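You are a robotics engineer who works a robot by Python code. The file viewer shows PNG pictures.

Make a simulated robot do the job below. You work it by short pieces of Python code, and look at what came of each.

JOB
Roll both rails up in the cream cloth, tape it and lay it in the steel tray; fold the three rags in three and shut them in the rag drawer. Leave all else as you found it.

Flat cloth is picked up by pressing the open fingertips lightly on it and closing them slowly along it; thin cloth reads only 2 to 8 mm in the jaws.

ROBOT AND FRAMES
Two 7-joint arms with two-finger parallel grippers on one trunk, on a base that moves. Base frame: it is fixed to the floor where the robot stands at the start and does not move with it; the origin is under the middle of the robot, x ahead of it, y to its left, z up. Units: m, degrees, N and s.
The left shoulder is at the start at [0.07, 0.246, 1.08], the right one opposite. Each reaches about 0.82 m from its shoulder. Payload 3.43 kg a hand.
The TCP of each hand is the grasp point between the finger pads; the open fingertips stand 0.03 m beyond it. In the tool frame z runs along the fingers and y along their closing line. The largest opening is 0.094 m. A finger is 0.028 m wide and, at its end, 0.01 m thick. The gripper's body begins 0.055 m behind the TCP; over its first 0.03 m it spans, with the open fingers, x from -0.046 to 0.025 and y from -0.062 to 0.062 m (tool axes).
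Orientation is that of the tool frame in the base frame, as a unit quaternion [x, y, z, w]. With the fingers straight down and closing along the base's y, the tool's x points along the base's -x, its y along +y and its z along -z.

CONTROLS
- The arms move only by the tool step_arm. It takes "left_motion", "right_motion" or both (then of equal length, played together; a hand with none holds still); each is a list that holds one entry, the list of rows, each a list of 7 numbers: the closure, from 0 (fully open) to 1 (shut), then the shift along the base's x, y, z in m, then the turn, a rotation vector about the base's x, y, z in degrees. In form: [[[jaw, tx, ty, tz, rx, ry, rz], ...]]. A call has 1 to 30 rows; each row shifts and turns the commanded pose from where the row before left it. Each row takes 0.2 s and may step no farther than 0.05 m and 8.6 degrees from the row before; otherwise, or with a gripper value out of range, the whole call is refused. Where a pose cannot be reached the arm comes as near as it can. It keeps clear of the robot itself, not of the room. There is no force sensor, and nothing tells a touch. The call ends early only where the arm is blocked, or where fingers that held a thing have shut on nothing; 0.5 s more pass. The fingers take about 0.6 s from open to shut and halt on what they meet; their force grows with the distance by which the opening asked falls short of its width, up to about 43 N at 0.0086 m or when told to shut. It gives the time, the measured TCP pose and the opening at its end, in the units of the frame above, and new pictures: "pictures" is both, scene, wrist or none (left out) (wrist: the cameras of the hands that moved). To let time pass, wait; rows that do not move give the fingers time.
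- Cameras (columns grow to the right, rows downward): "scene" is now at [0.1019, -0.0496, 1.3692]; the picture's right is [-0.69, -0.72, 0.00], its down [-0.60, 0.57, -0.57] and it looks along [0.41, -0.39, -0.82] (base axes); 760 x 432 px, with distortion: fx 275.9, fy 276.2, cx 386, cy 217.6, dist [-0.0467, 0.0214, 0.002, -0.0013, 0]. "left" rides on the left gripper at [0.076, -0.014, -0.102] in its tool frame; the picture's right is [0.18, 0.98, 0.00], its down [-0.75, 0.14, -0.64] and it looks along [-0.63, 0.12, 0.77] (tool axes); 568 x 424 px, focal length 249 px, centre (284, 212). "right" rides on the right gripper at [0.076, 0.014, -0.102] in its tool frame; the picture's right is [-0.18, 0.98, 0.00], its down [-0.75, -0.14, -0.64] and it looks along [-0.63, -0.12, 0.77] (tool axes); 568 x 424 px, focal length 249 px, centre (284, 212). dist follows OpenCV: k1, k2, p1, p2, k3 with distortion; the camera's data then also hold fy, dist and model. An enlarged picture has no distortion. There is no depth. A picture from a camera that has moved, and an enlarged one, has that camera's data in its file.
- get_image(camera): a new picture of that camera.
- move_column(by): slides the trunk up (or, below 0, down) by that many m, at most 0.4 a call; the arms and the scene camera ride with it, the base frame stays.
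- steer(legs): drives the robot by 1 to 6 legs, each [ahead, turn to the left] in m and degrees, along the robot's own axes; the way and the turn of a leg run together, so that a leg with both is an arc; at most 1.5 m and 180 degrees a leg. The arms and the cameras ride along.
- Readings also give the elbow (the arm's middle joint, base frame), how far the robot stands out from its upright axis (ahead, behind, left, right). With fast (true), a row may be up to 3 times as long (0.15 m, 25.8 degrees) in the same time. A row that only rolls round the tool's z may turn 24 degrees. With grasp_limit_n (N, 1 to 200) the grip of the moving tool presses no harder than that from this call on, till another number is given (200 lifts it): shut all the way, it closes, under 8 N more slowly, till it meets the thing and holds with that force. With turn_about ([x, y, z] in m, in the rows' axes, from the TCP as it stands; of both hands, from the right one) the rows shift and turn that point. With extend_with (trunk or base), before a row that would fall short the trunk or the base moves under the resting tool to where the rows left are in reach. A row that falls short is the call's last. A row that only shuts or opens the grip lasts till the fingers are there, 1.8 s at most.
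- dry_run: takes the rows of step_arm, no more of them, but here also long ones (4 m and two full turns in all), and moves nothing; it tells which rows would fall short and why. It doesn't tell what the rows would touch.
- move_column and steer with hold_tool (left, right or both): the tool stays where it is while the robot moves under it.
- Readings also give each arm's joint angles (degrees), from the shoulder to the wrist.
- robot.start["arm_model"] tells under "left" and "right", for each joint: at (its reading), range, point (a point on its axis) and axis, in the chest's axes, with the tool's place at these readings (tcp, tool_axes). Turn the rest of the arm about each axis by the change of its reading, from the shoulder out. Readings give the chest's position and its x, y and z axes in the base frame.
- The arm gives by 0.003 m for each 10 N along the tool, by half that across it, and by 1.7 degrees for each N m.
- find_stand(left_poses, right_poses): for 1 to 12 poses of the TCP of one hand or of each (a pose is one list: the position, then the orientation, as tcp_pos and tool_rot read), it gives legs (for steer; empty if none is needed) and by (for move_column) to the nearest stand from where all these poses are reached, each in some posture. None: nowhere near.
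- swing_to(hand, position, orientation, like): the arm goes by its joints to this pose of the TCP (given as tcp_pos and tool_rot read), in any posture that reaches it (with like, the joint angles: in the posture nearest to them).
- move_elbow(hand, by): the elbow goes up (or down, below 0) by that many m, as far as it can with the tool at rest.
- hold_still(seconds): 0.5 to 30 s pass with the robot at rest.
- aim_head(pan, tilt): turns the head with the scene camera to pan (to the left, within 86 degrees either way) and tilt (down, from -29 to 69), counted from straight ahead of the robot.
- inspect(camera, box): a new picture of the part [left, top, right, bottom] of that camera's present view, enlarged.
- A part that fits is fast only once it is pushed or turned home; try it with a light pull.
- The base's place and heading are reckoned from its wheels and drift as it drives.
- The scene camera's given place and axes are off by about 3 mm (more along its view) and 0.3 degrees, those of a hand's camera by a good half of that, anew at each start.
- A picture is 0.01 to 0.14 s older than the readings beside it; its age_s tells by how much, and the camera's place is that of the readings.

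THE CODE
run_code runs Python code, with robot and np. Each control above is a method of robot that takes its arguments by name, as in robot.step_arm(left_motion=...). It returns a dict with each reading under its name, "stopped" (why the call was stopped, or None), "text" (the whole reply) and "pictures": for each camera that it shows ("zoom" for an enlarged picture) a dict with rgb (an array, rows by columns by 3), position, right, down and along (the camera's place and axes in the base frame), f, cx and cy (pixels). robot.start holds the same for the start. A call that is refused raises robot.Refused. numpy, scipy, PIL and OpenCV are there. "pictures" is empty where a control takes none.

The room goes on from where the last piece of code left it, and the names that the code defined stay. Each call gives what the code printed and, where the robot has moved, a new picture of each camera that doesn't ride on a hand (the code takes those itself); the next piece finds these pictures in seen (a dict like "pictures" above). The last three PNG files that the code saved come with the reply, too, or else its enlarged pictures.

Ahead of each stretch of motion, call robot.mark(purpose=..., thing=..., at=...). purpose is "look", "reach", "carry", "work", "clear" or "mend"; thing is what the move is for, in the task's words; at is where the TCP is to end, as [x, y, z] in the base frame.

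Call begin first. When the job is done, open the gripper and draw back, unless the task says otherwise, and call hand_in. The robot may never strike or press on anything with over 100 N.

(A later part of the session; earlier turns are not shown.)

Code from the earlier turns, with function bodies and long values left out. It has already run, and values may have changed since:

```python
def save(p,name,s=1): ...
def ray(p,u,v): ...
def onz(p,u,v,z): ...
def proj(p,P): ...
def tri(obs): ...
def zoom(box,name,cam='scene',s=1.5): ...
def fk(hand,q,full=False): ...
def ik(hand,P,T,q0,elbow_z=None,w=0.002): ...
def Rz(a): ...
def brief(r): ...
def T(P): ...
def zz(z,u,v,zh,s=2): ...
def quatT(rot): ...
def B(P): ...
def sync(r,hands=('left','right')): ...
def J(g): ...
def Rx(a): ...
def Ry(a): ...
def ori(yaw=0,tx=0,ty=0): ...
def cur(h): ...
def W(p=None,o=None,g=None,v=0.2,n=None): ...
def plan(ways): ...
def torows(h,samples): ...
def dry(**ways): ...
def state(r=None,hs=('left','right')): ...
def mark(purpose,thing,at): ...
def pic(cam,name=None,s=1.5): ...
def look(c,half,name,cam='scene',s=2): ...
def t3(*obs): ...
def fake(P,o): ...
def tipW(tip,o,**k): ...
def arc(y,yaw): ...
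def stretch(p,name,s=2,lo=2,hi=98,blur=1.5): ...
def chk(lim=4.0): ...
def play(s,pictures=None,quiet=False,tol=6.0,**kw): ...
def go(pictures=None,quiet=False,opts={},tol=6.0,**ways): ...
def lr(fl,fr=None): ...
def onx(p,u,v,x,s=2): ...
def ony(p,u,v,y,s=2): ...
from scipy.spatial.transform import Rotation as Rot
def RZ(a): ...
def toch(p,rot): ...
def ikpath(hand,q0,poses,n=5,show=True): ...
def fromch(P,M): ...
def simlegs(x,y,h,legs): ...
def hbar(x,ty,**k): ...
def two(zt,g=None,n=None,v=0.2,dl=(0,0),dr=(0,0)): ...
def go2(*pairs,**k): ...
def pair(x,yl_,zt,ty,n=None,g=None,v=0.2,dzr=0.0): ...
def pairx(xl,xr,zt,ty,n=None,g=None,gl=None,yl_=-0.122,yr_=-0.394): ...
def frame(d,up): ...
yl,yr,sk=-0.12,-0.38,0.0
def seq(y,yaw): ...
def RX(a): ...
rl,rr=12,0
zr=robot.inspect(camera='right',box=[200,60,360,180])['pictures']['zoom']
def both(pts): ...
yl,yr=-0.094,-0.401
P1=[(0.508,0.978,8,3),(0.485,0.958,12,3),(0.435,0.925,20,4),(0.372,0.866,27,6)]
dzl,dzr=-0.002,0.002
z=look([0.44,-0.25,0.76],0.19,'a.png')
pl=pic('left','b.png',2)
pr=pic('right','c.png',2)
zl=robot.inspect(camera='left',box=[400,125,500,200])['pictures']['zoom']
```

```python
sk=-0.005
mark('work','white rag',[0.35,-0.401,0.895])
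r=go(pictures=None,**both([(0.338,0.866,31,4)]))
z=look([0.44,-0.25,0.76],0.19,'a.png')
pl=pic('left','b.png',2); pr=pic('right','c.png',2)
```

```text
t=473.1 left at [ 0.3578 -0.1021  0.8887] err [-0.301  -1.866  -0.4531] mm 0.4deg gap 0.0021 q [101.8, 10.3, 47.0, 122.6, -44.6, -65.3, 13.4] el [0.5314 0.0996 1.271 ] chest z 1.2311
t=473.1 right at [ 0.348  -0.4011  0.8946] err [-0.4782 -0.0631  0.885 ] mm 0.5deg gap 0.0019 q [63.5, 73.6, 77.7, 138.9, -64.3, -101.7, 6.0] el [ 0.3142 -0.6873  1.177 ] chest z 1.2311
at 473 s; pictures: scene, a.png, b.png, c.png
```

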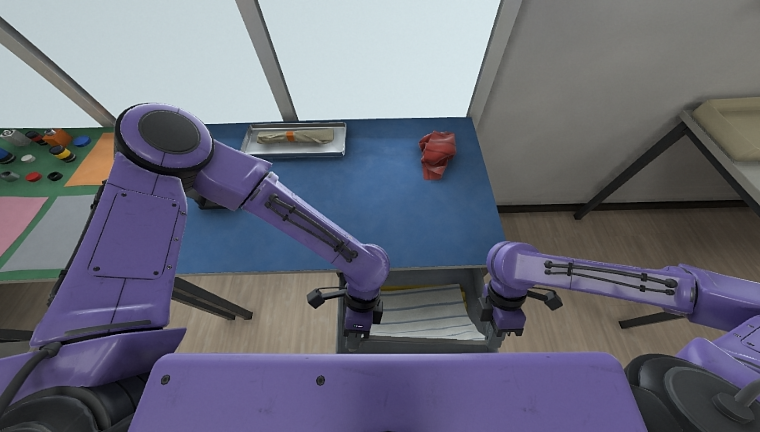

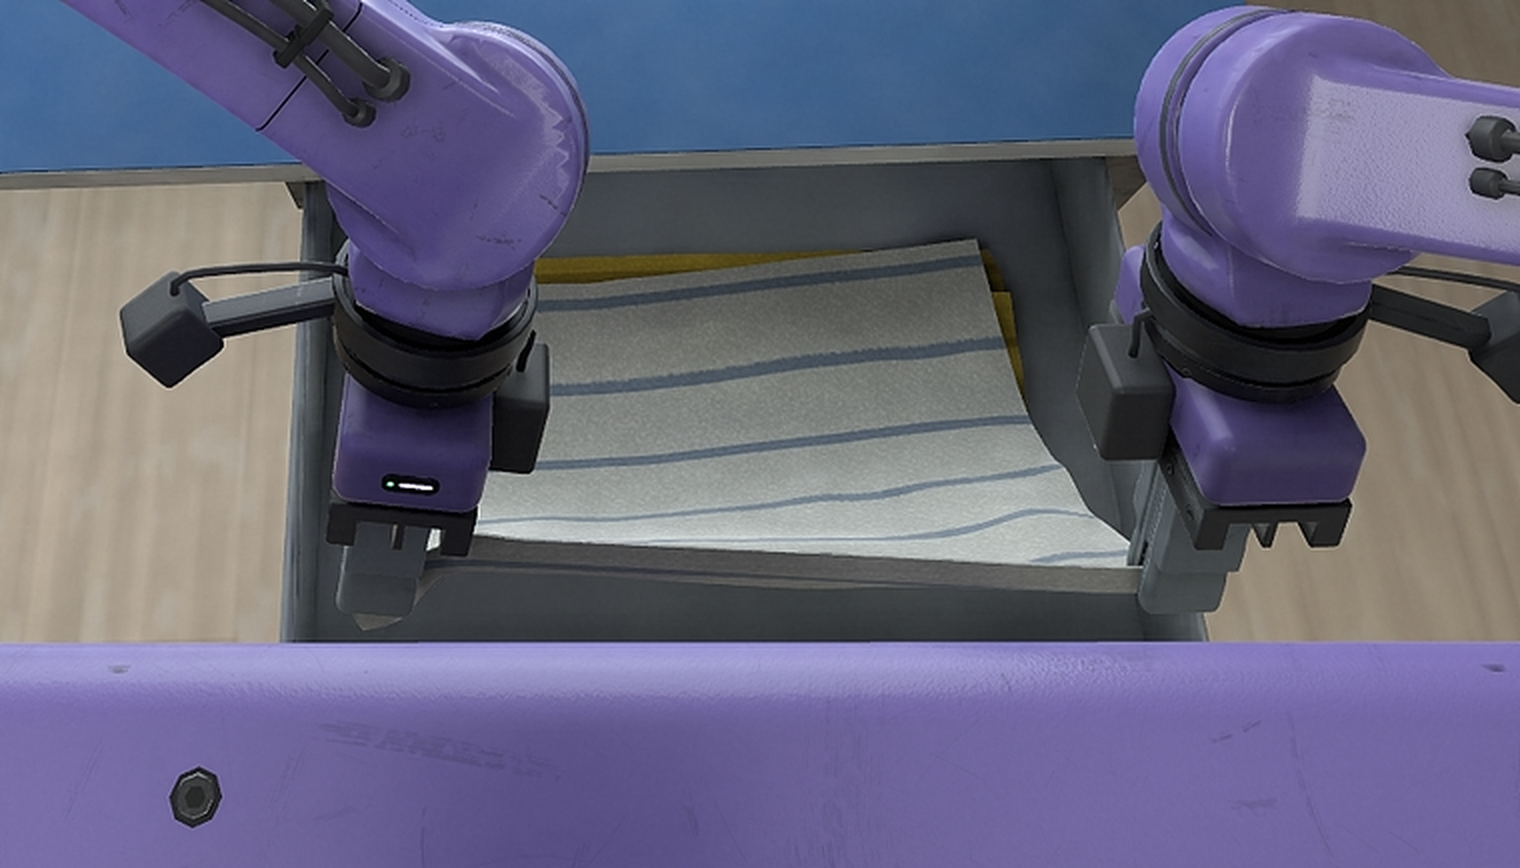

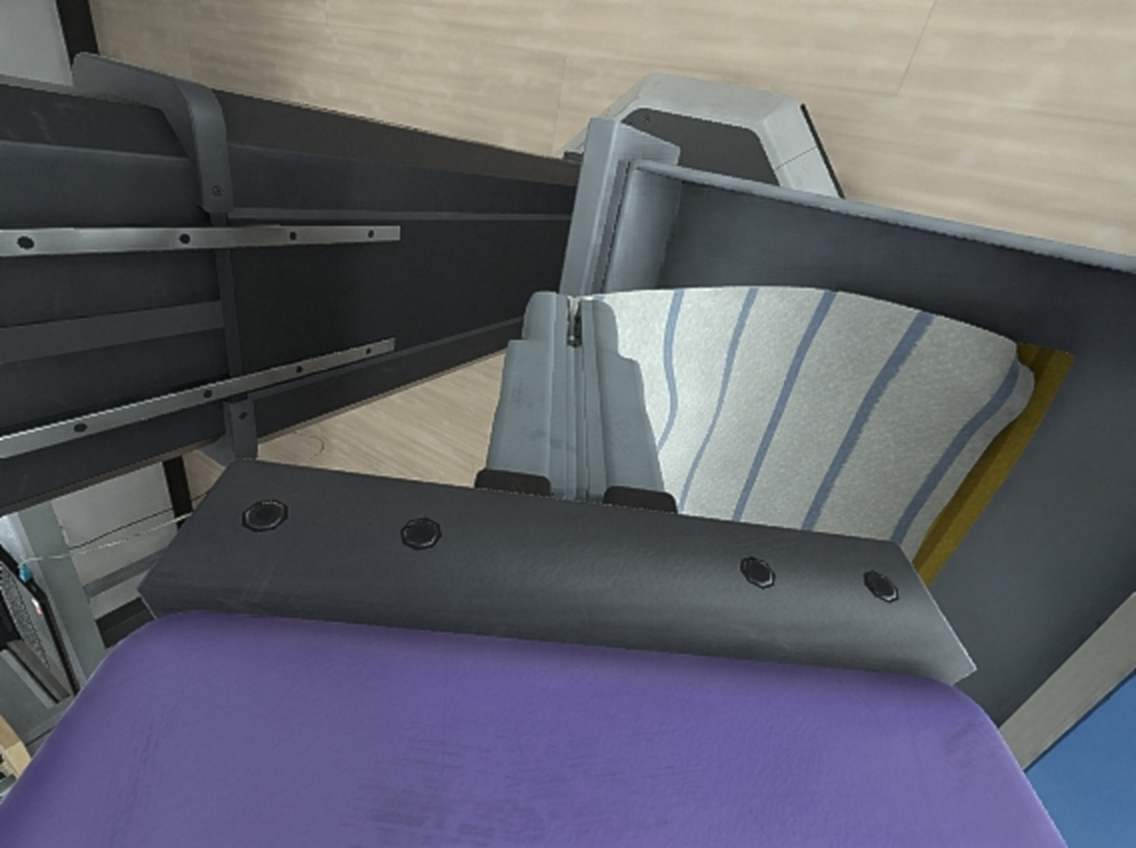

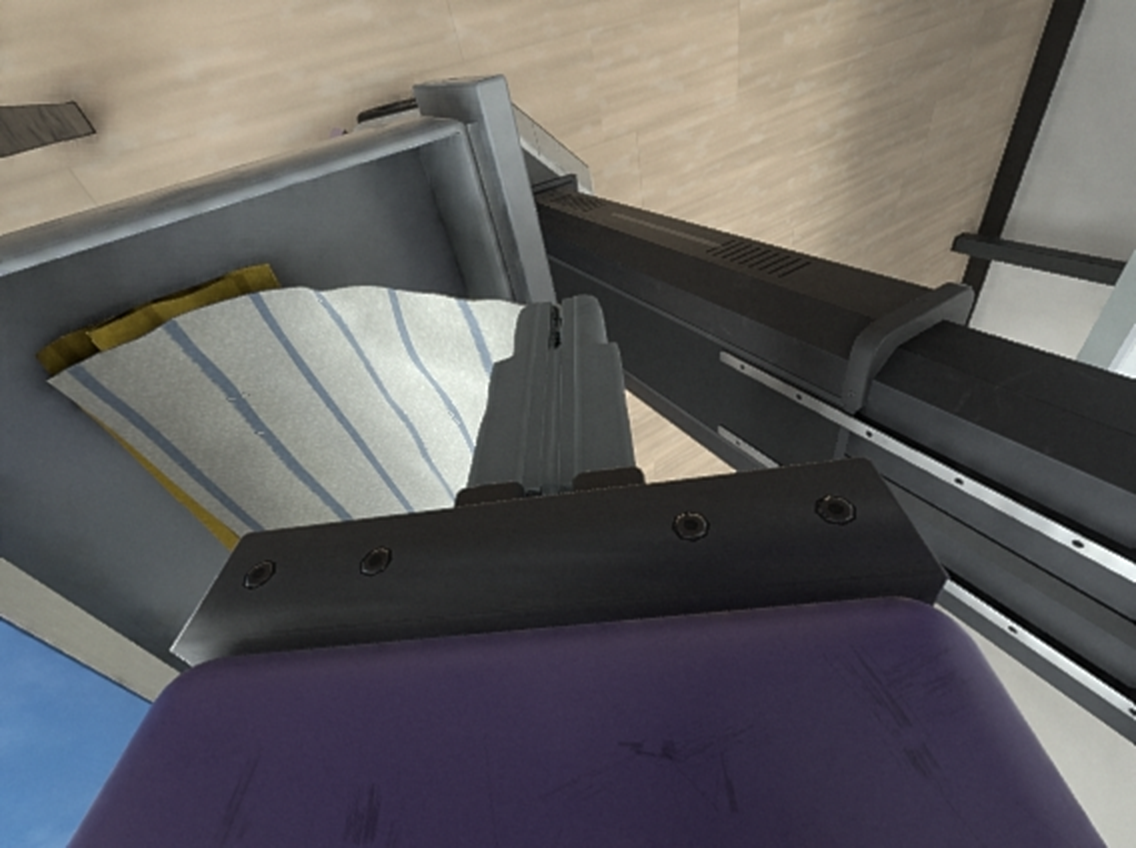

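```python
sk=-0.011
mark('work','white rag',[0.33,-0.401,0.893])
r=go(pictures=None,**both([(0.323,0.866,35,3)]))
z=look([0.44,-0.25,0.76],0.19,'a.png')
pl=pic('left','b.png',2); pr=pic('right','c.png',2)
```

```text
t=474.5 left at [ 0.3512 -0.1023  0.888 ] err [ 0.3614 -2.0364 -0.0375] mm 0.7deg gap 0.0021 q [99.7, 11.2, 47.2, 121.3, -41.3, -66.8, 10.5] el [0.5325 0.1031 1.26  ] chest z 1.2311
t=474.5 right at [ 0.3291 -0.4011  0.8935] err [-0.0943 -0.0727  0.9254] mm 0.7deg gap 0.0019 q [62.9, 73.8, 75.8, 139.0, -62.4, -102.1, 6.0] el [ 0.313  -0.6867  1.175 ] chest z 1.2311
at 475 s; pictures: scene, a.png, b.png, c.png
```

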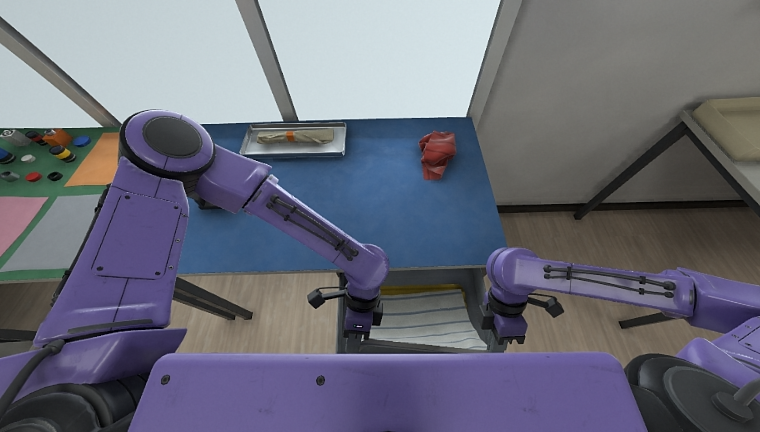

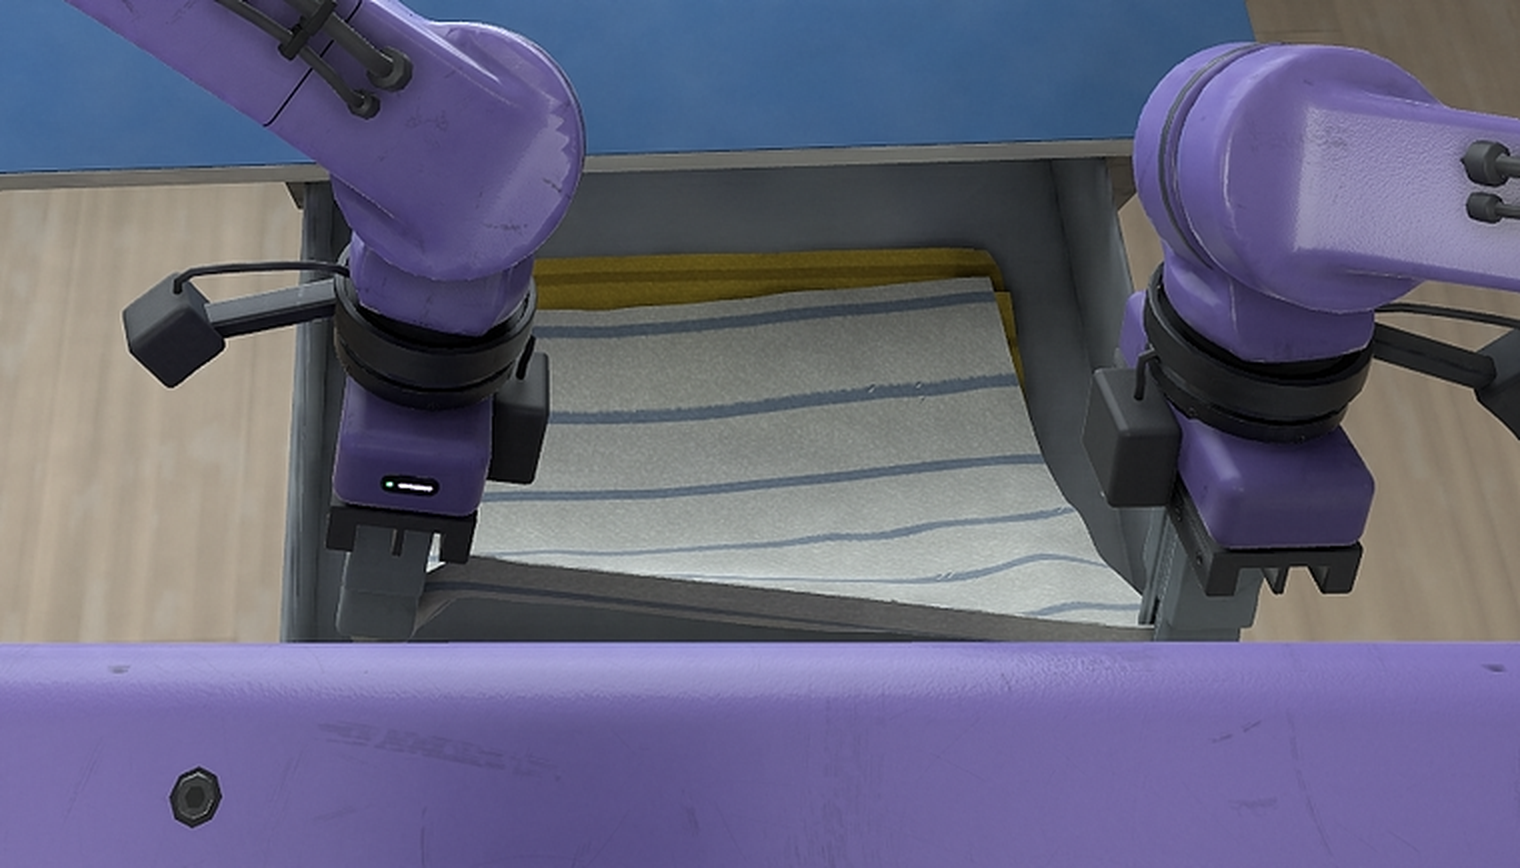

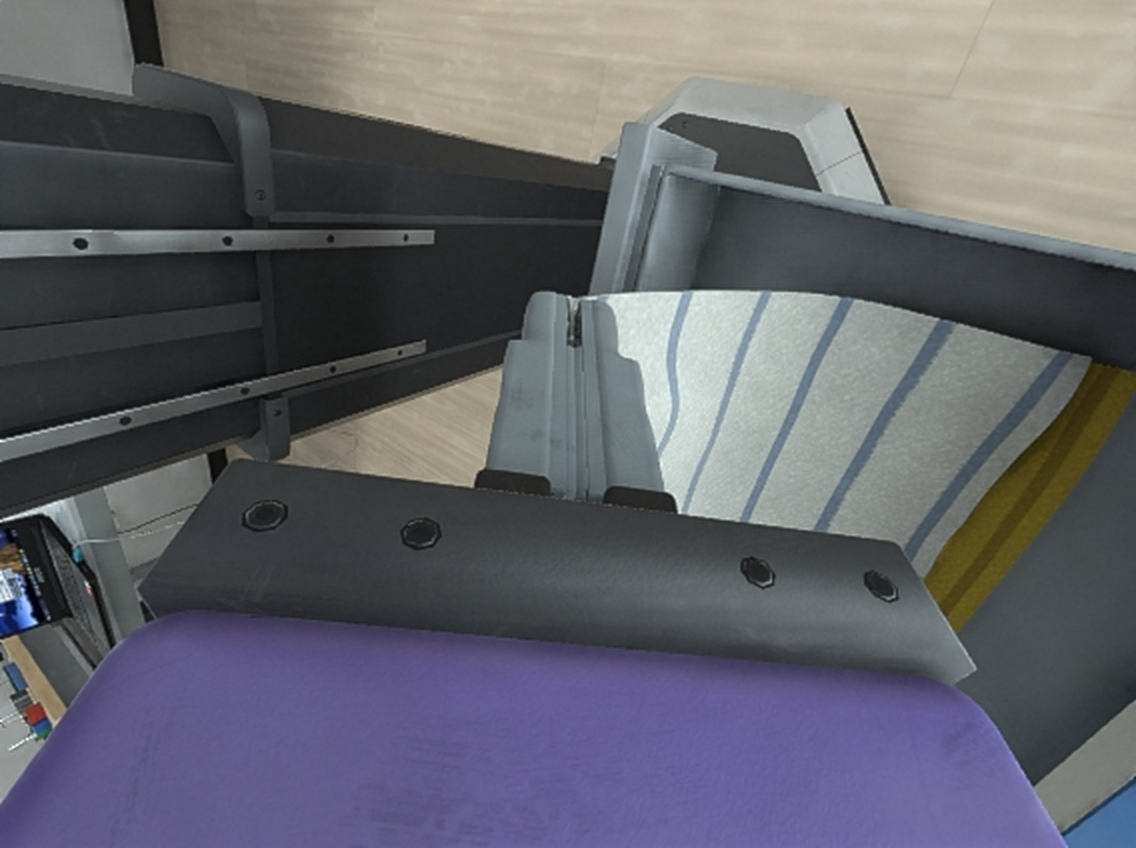

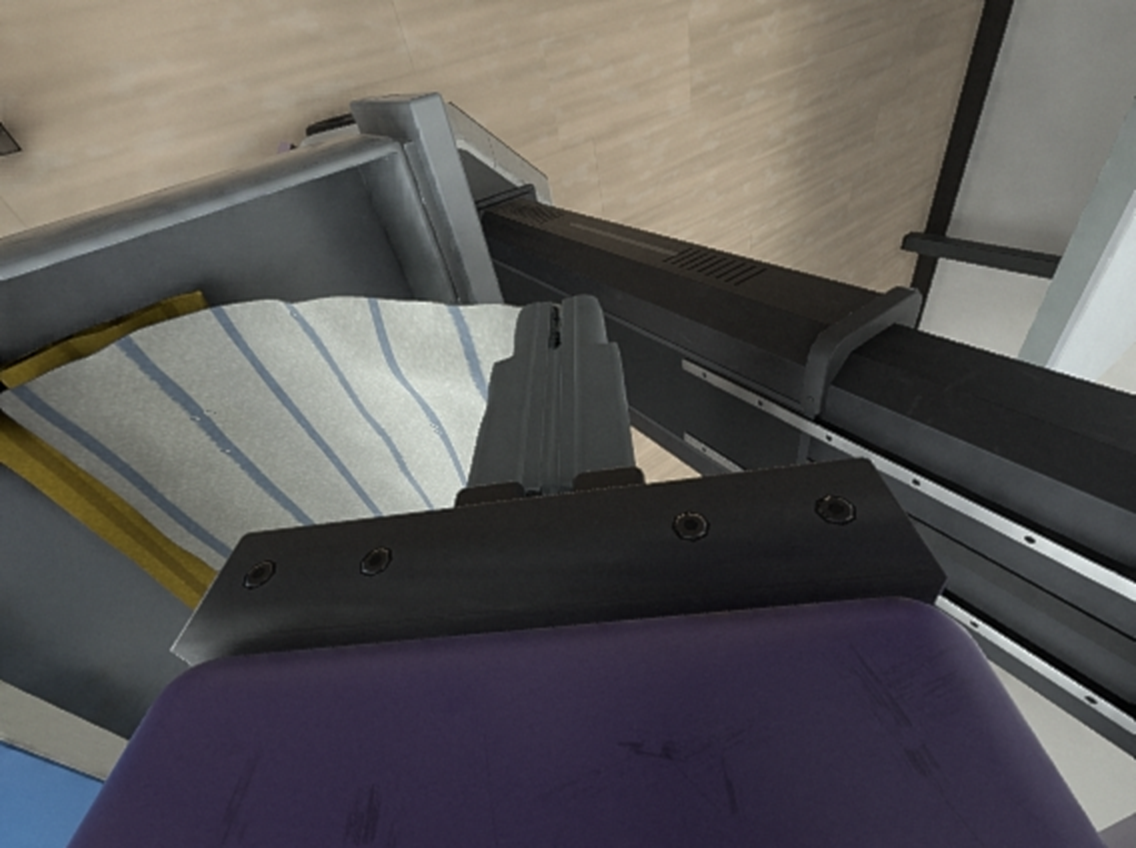

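```python
print(zz(z,990,278,0.699),zz(z,800,292,0.699),zz(z,545,311,0.699),zz(pl,1092,357,0.699))
sk=0.004
Xf=0.494; hs=0.697
mark('work','white rag',[Xf+0.011,-0.401,hs+0.15])
r=go(pictures=None,**both([(Xf-0.10,hs+0.175,22,4),(Xf-0.04,hs+0.15,10,4),(Xf+0.007,hs+0.118,0,5)]))
z=look([0.44,-0.25,0.76],0.19,'a.png')
pl=pic('left','b.png',2); pr=pic('right','c.png',2)
```

```text
[ 0.4988 -0.4007  0.699 ] [ 0.4946 -0.2994  0.699 ] [ 0.4889 -0.165   0.699 ] [ 0.4923 -0.0802  0.699 ]
t=477.7 left at [ 0.4966 -0.1024  0.8424] err [-0.3788 -2.2045  0.0556] mm 0.1deg gap 0.0021 q [107.4, 1.7, 38.6, 114.0, -72.8, -56.7, 28.7] el [0.5265 0.0596 1.296 ] chest z 1.2313
t=477.7 right at [ 0.5043 -0.4013  0.848 ] err [-0.6505 -0.2501  1.    ] mm 0.3deg gap 0.0019 q [61.0, 66.2, 83.6, 126.2, -95.5, -84.6, -1.5] el [ 0.3439 -0.6713  1.159 ] chest z 1.2313
at 478 s; pictures: scene, a.png, b.png, c.png
```

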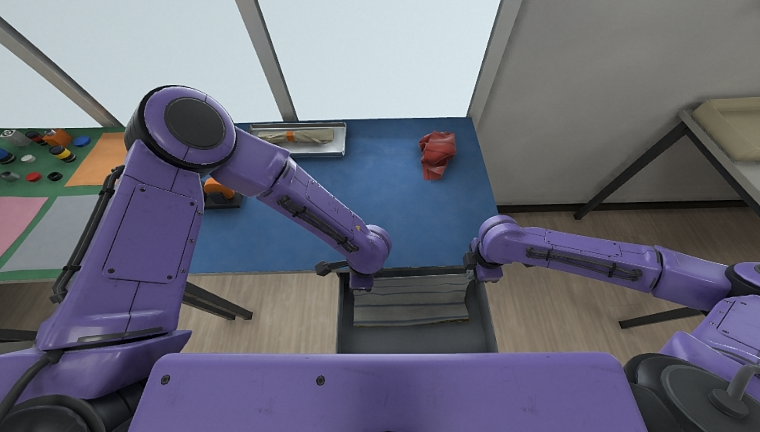

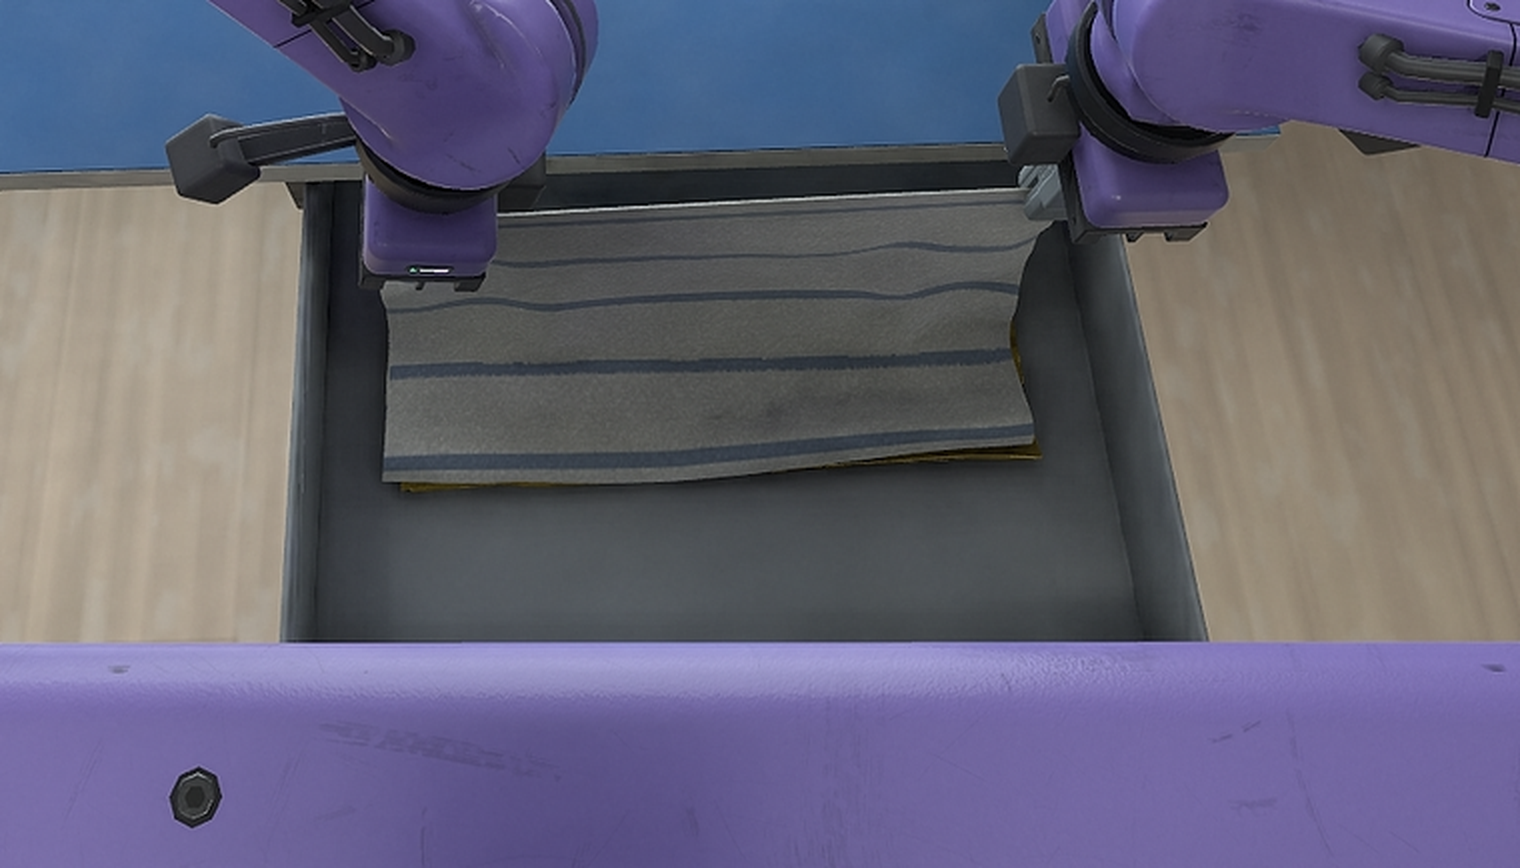

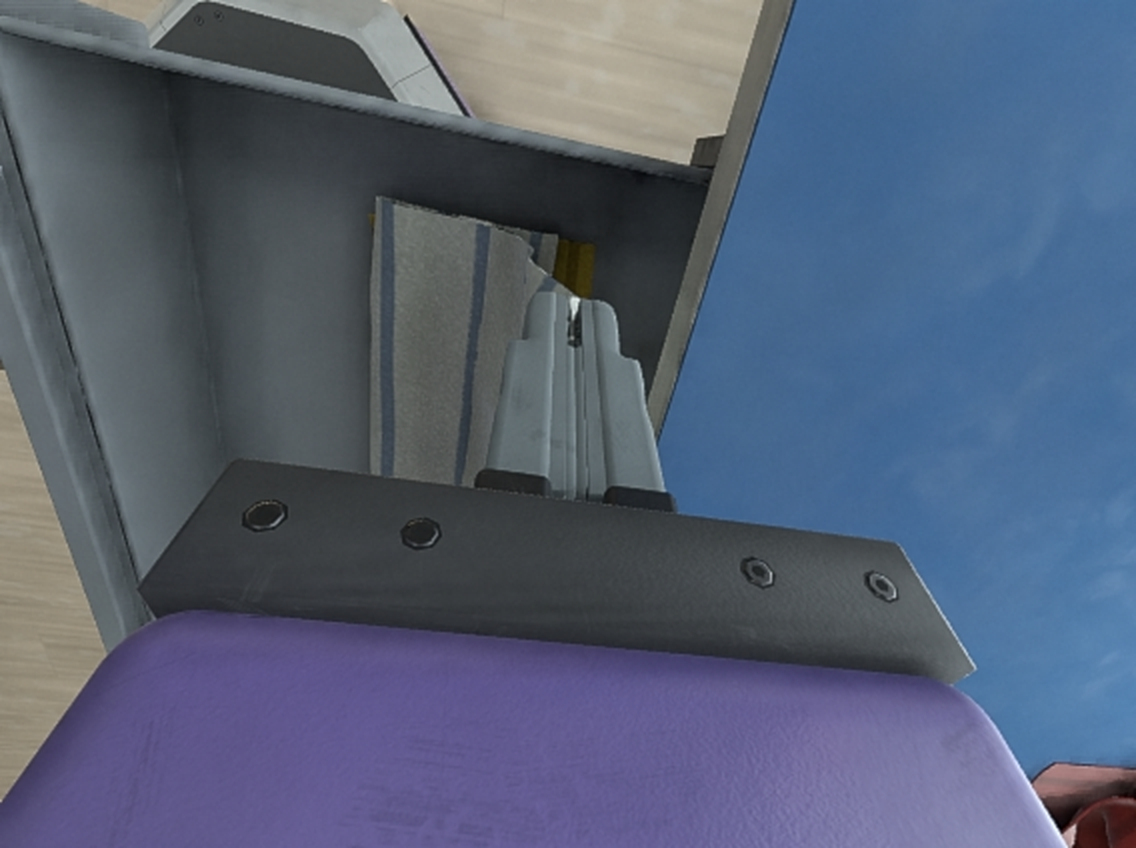

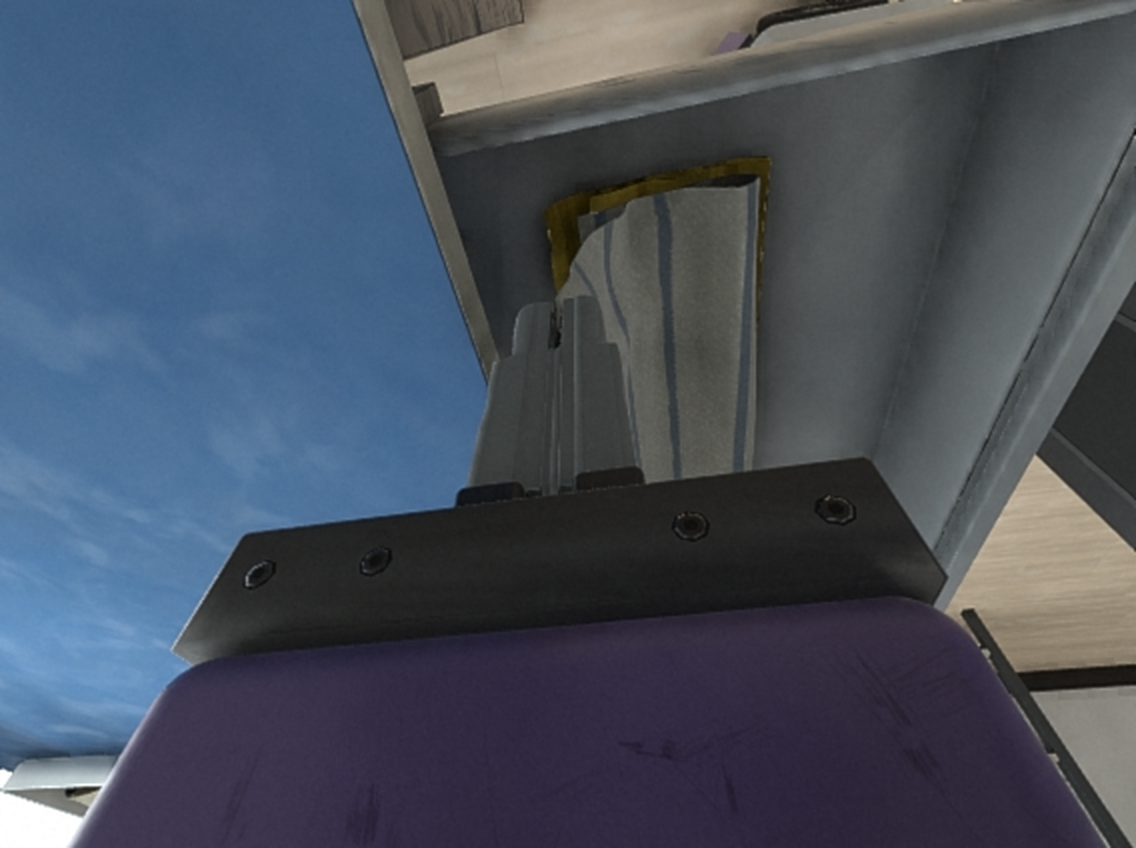

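```python
print('fold1 L',t3((z,383,481),(pl,377,196)),'R',t3((z,1033,443),(pr,759,178)), 'mid',zz(z,690,481,0.703))
print('free L',zz(pl,557,235,0.697),'R',zz(pr,579,217,0.699))
print('stripe3 L',t3((z,384,464),(pl,386,199)),'R',t3((z,1031,431),(pr,752,183)))
print('stripe4 L',t3((z,390,372),(pl,484,225)),'R',t3((z,1010,354),(pr,660,195)))
```

```text
fold1 L (array([ 0.4068, -0.0802,  0.6974]), [0.0025, 0.0025]) R (array([ 0.4157, -0.4043,  0.708 ]), [0.0022, 0.0022]) mid [ 0.4023 -0.2346  0.703 ]
free L [ 0.4923 -0.0801  0.697 ] R [ 0.5    -0.3985  0.699 ]
stripe3 L (array([ 0.4132, -0.0805,  0.7046]), [0.0032, 0.0032]) R (array([ 0.4203, -0.4036,  0.7119]), [0.0016, 0.0016])
stripe4 L (array([ 0.4582, -0.0831,  0.7019]), [0.0024, 0.0024]) R (array([ 0.4598, -0.4029,  0.7021]), [0.0013, 0.0013])
at 478 s; pictures: none, as the robot has not moved
```

```python
sk=0.003
mark('work','white rag',[0.425,-0.401,0.75])
r=go(pictures=None,**both([(0.511,0.772,-10,4),(0.503,0.760,-14,2),(0.47,0.750,-18,3),(0.434,0.724,-22,4)]))
z=look([0.44,-0.25,0.74],0.19,'a.png')
pl=pic('left','b.png',2); pr=pic('right','c.png',2)
```

```text
t=481.4 left at [ 0.419  -0.1019  0.7488] err [-0.9872 -1.6261 -0.4077] mm 0.5deg gap 0.0021 q [84.2, -11.3, 31.5, 113.7, -107.5, -80.3, 83.3] el [ 0.5179 -0.0033  1.178 ] chest z 1.231
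t=481.4 right at [ 0.4245 -0.4008  0.7547] err [-1.2651  0.1888  0.8845] mm 0.2deg gap 0.0019 q [38.6, 67.7, 73.2, 128.9, -159.7, -69.7, 23.3] el [ 0.2979 -0.6744  1.119 ] chest z 1.231
at 481 s; pictures: scene, a.png, b.png, c.png
```

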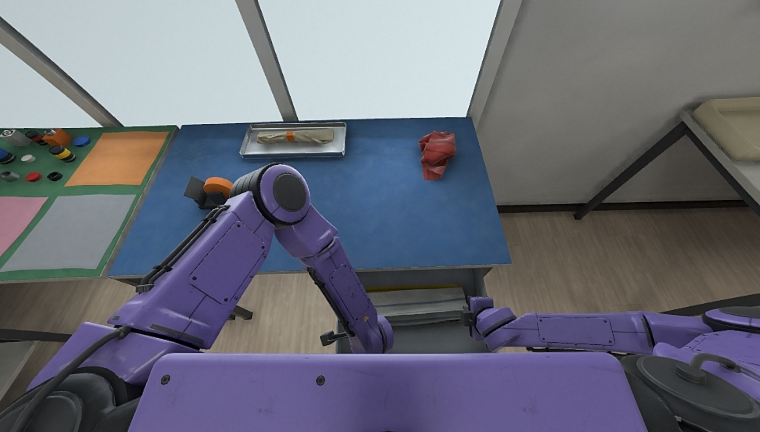

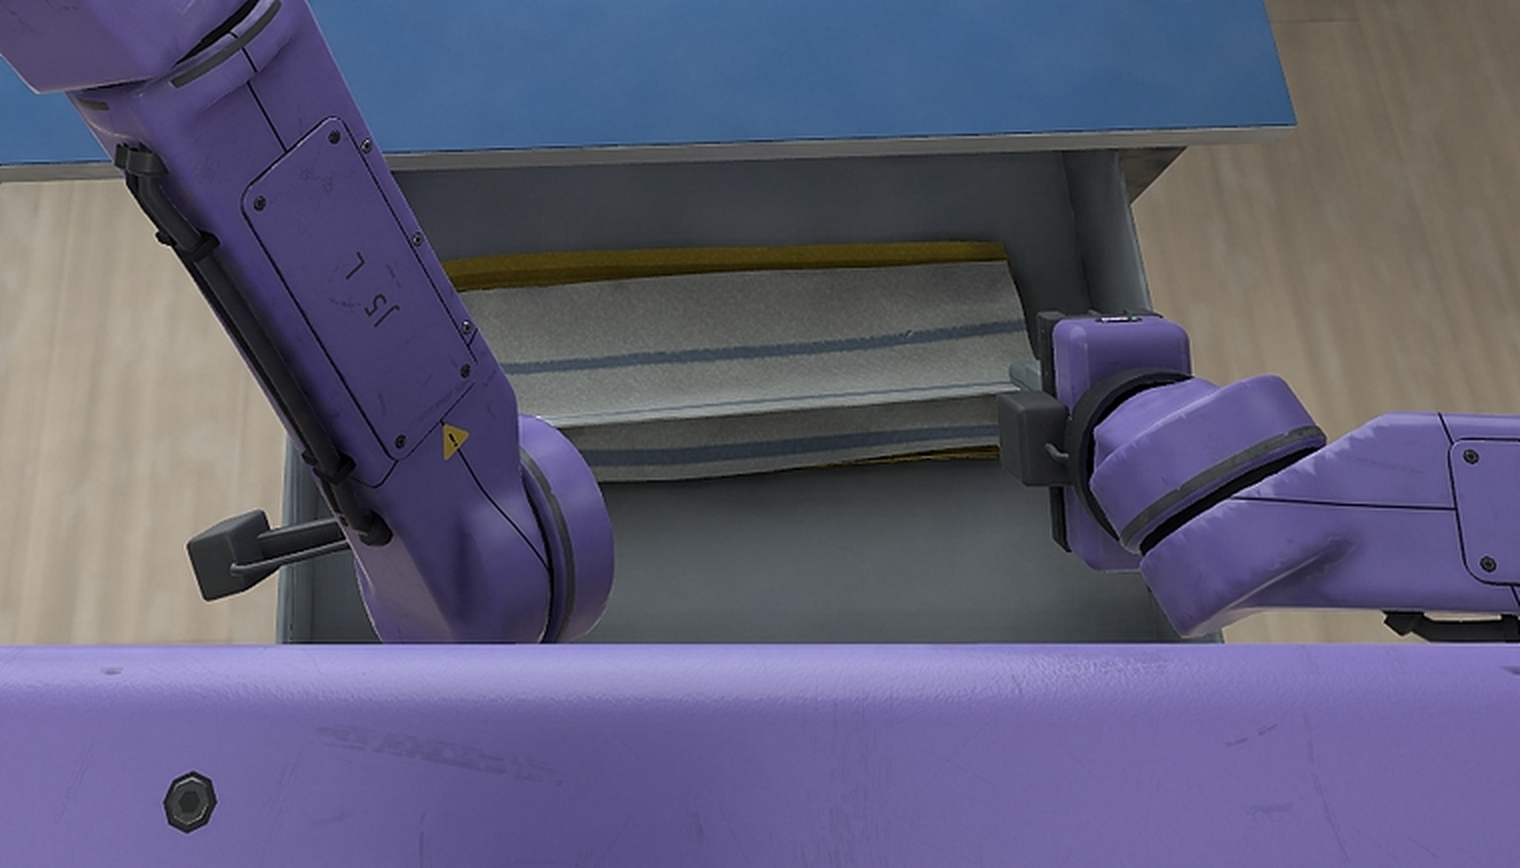

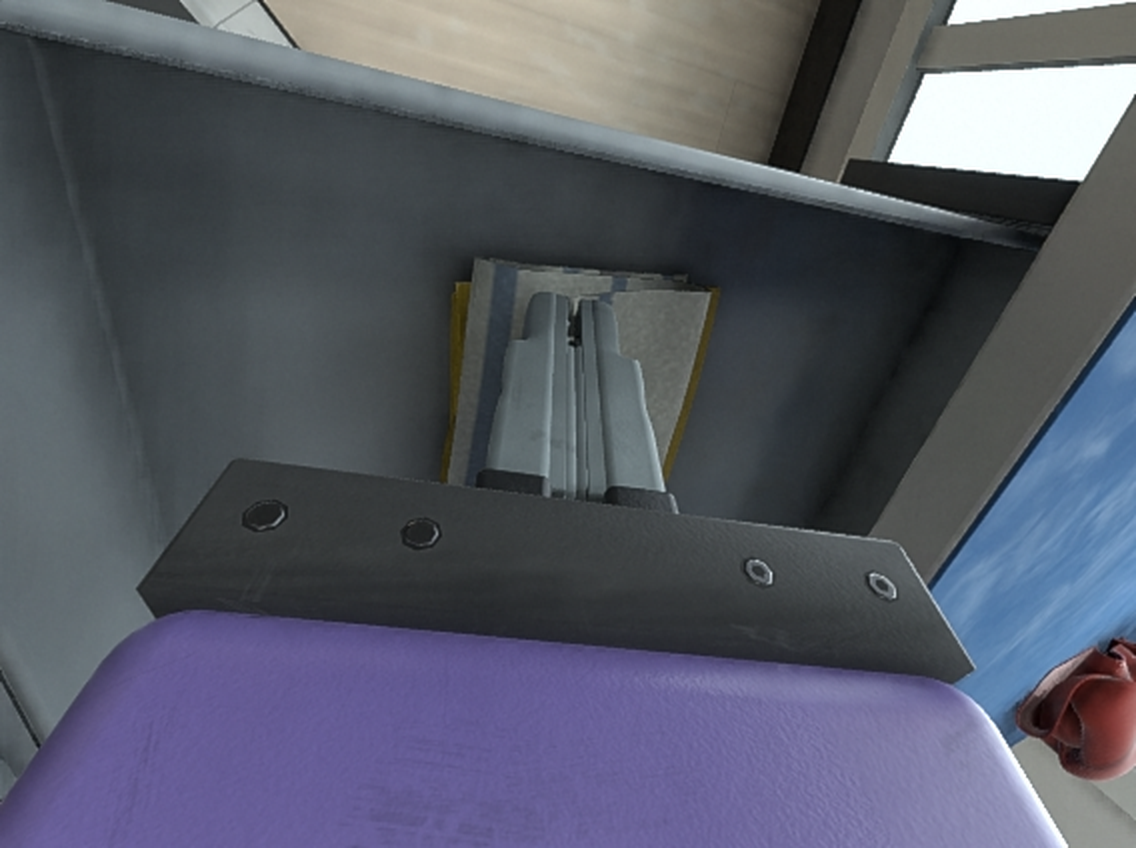

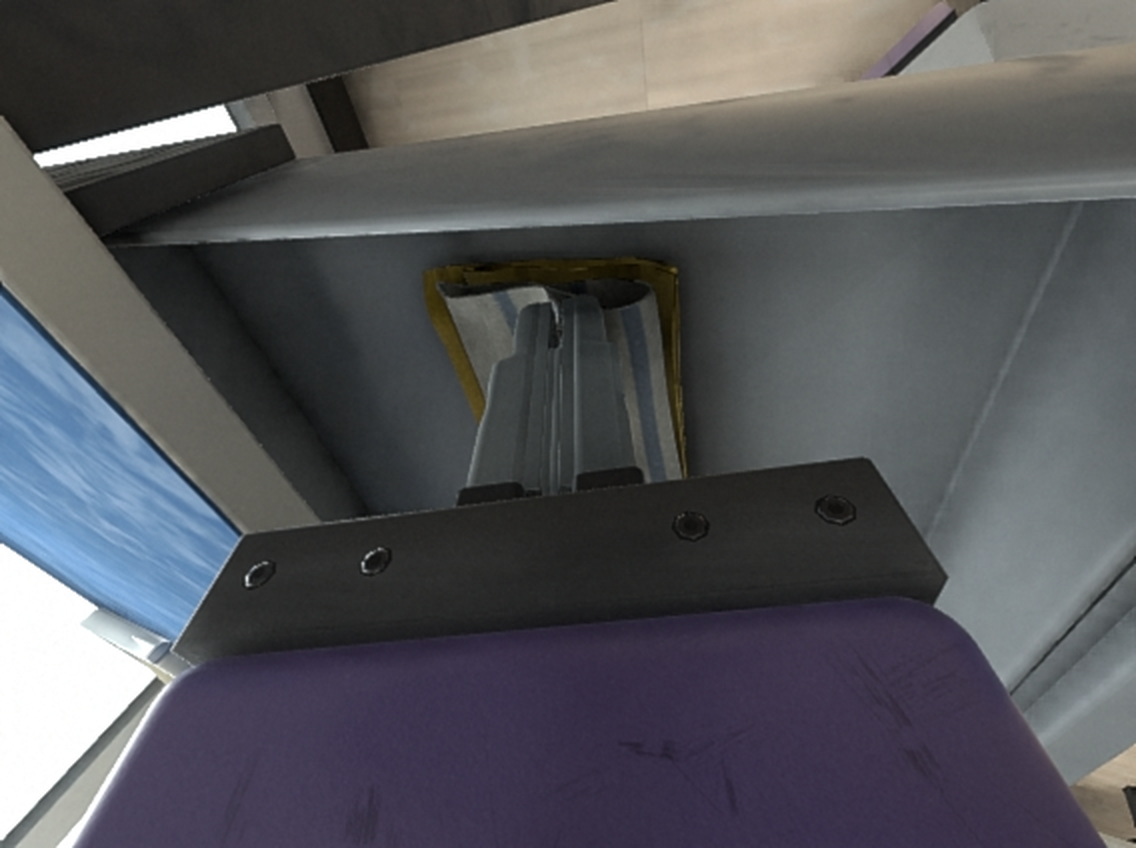

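```python
print('fold2',t3((z,1007,261),(pr,441,285)),zz(z,470,292,0.704),zz(z,750,271,0.704),zz(pl,710,292,0.704))
print('top edge',zz(z,560,427,0.738),zz(z,1000,392,0.738))
mark('clear','white rag',[0.40,-0.401,0.83])
w=both([(0.428,0.720,-22,2),(0.426,0.720,-22,3,0.014),(0.402,0.724,-17,3),(0.40,0.80,0,4)])
r=go(pictures=None,**w)
z=look([0.44,-0.25,0.74],0.19,'a.png')
pl=pic('left','b.png',2); pr=pic('right','c.png',2)
```

```text
fold2 (array([ 0.5033, -0.4043,  0.6986]), [0.0014, 0.0014]) [ 0.4957 -0.1262  0.704 ] [ 0.502  -0.2705  0.704 ] [ 0.494  -0.0805  0.704 ]
top edge [ 0.4221 -0.1704  0.738 ] [ 0.4315 -0.38    0.738 ]
t=485.2 left at [ 0.3973 -0.1006  0.8261] err [ 0.2942 -0.3921 -1.2444] mm 0.3deg gap 0.0134 q [94.0, 5.3, 44.5, 124.7, -87.8, -72.3, 54.2] el [0.5346 0.0745 1.23  ] chest z 1.2308
t=485.2 right at [ 0.4027 -0.4019  0.8326] err [-0.2817 -0.8853  0.6   ] mm 0.2deg gap 0.0139 q [52.7, 74.7, 77.0, 140.1, -113.0, -81.8, 7.4] el [ 0.298 -0.689  1.162] chest z 1.2308
at 485 s; pictures: scene, a.png, b.png, c.png
```

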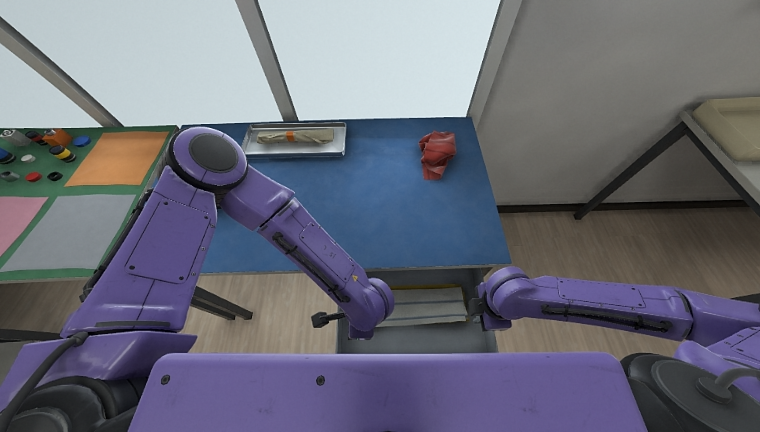

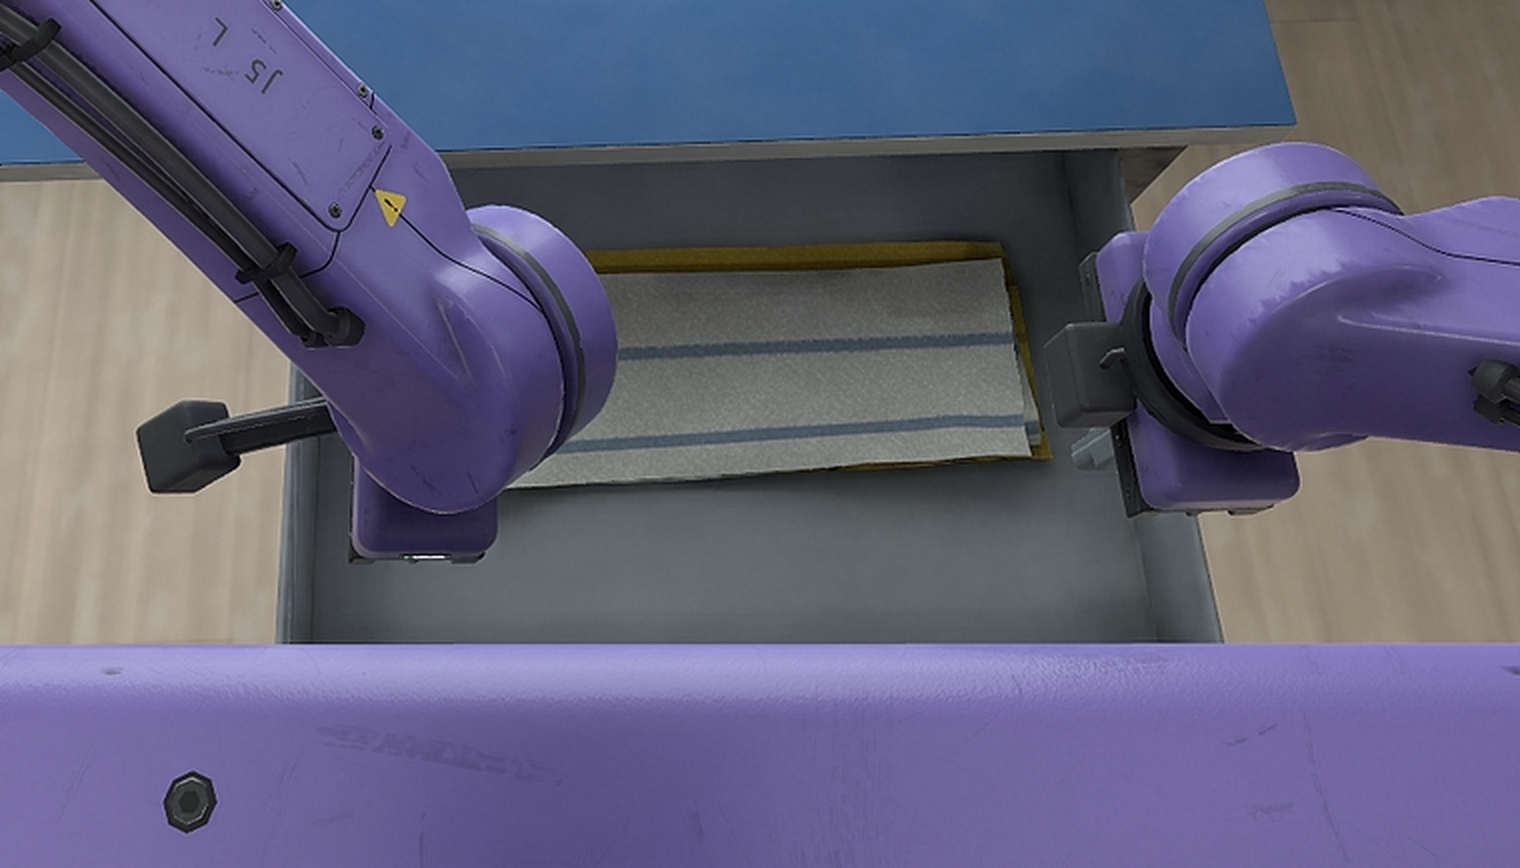

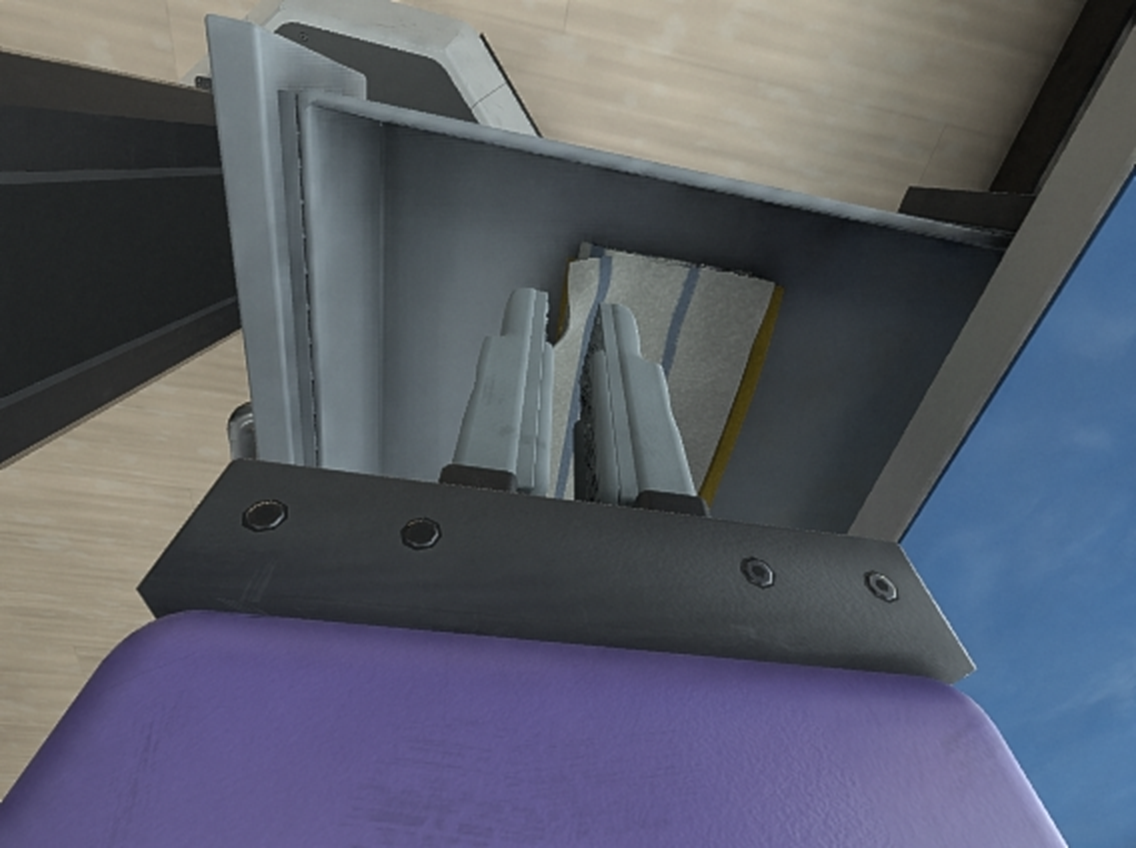

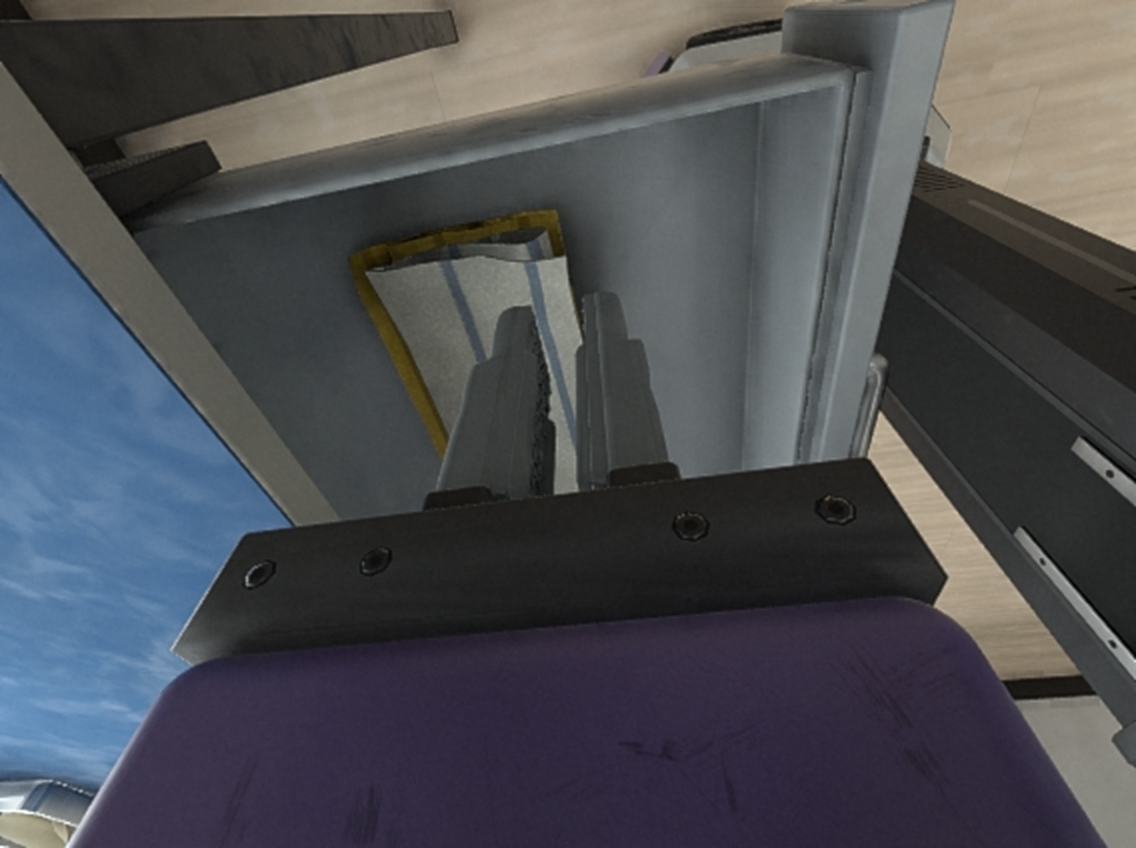

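```python
z=look([0.92,-0.37,0.82],0.085,'a.png')
print(cur('left'),cur('right'))
```

```text
(array([ 0.397 , -0.1002,  0.8273]), Rotation.from_matrix(array([[-0.    ,  1.    ,  0.    ],
                            [ 0.9781, -0.    ,  0.2079],
                            [ 0.2079,  0.    , -0.9781]]))) (array([ 0.403, -0.401,  0.832]), Rotation.from_matrix(array([[-0., -1.,  0.],
                            [-1., -0., -0.],
                            [ 0., -0., -1.]])))
at 485 s; pictures: a.png
```

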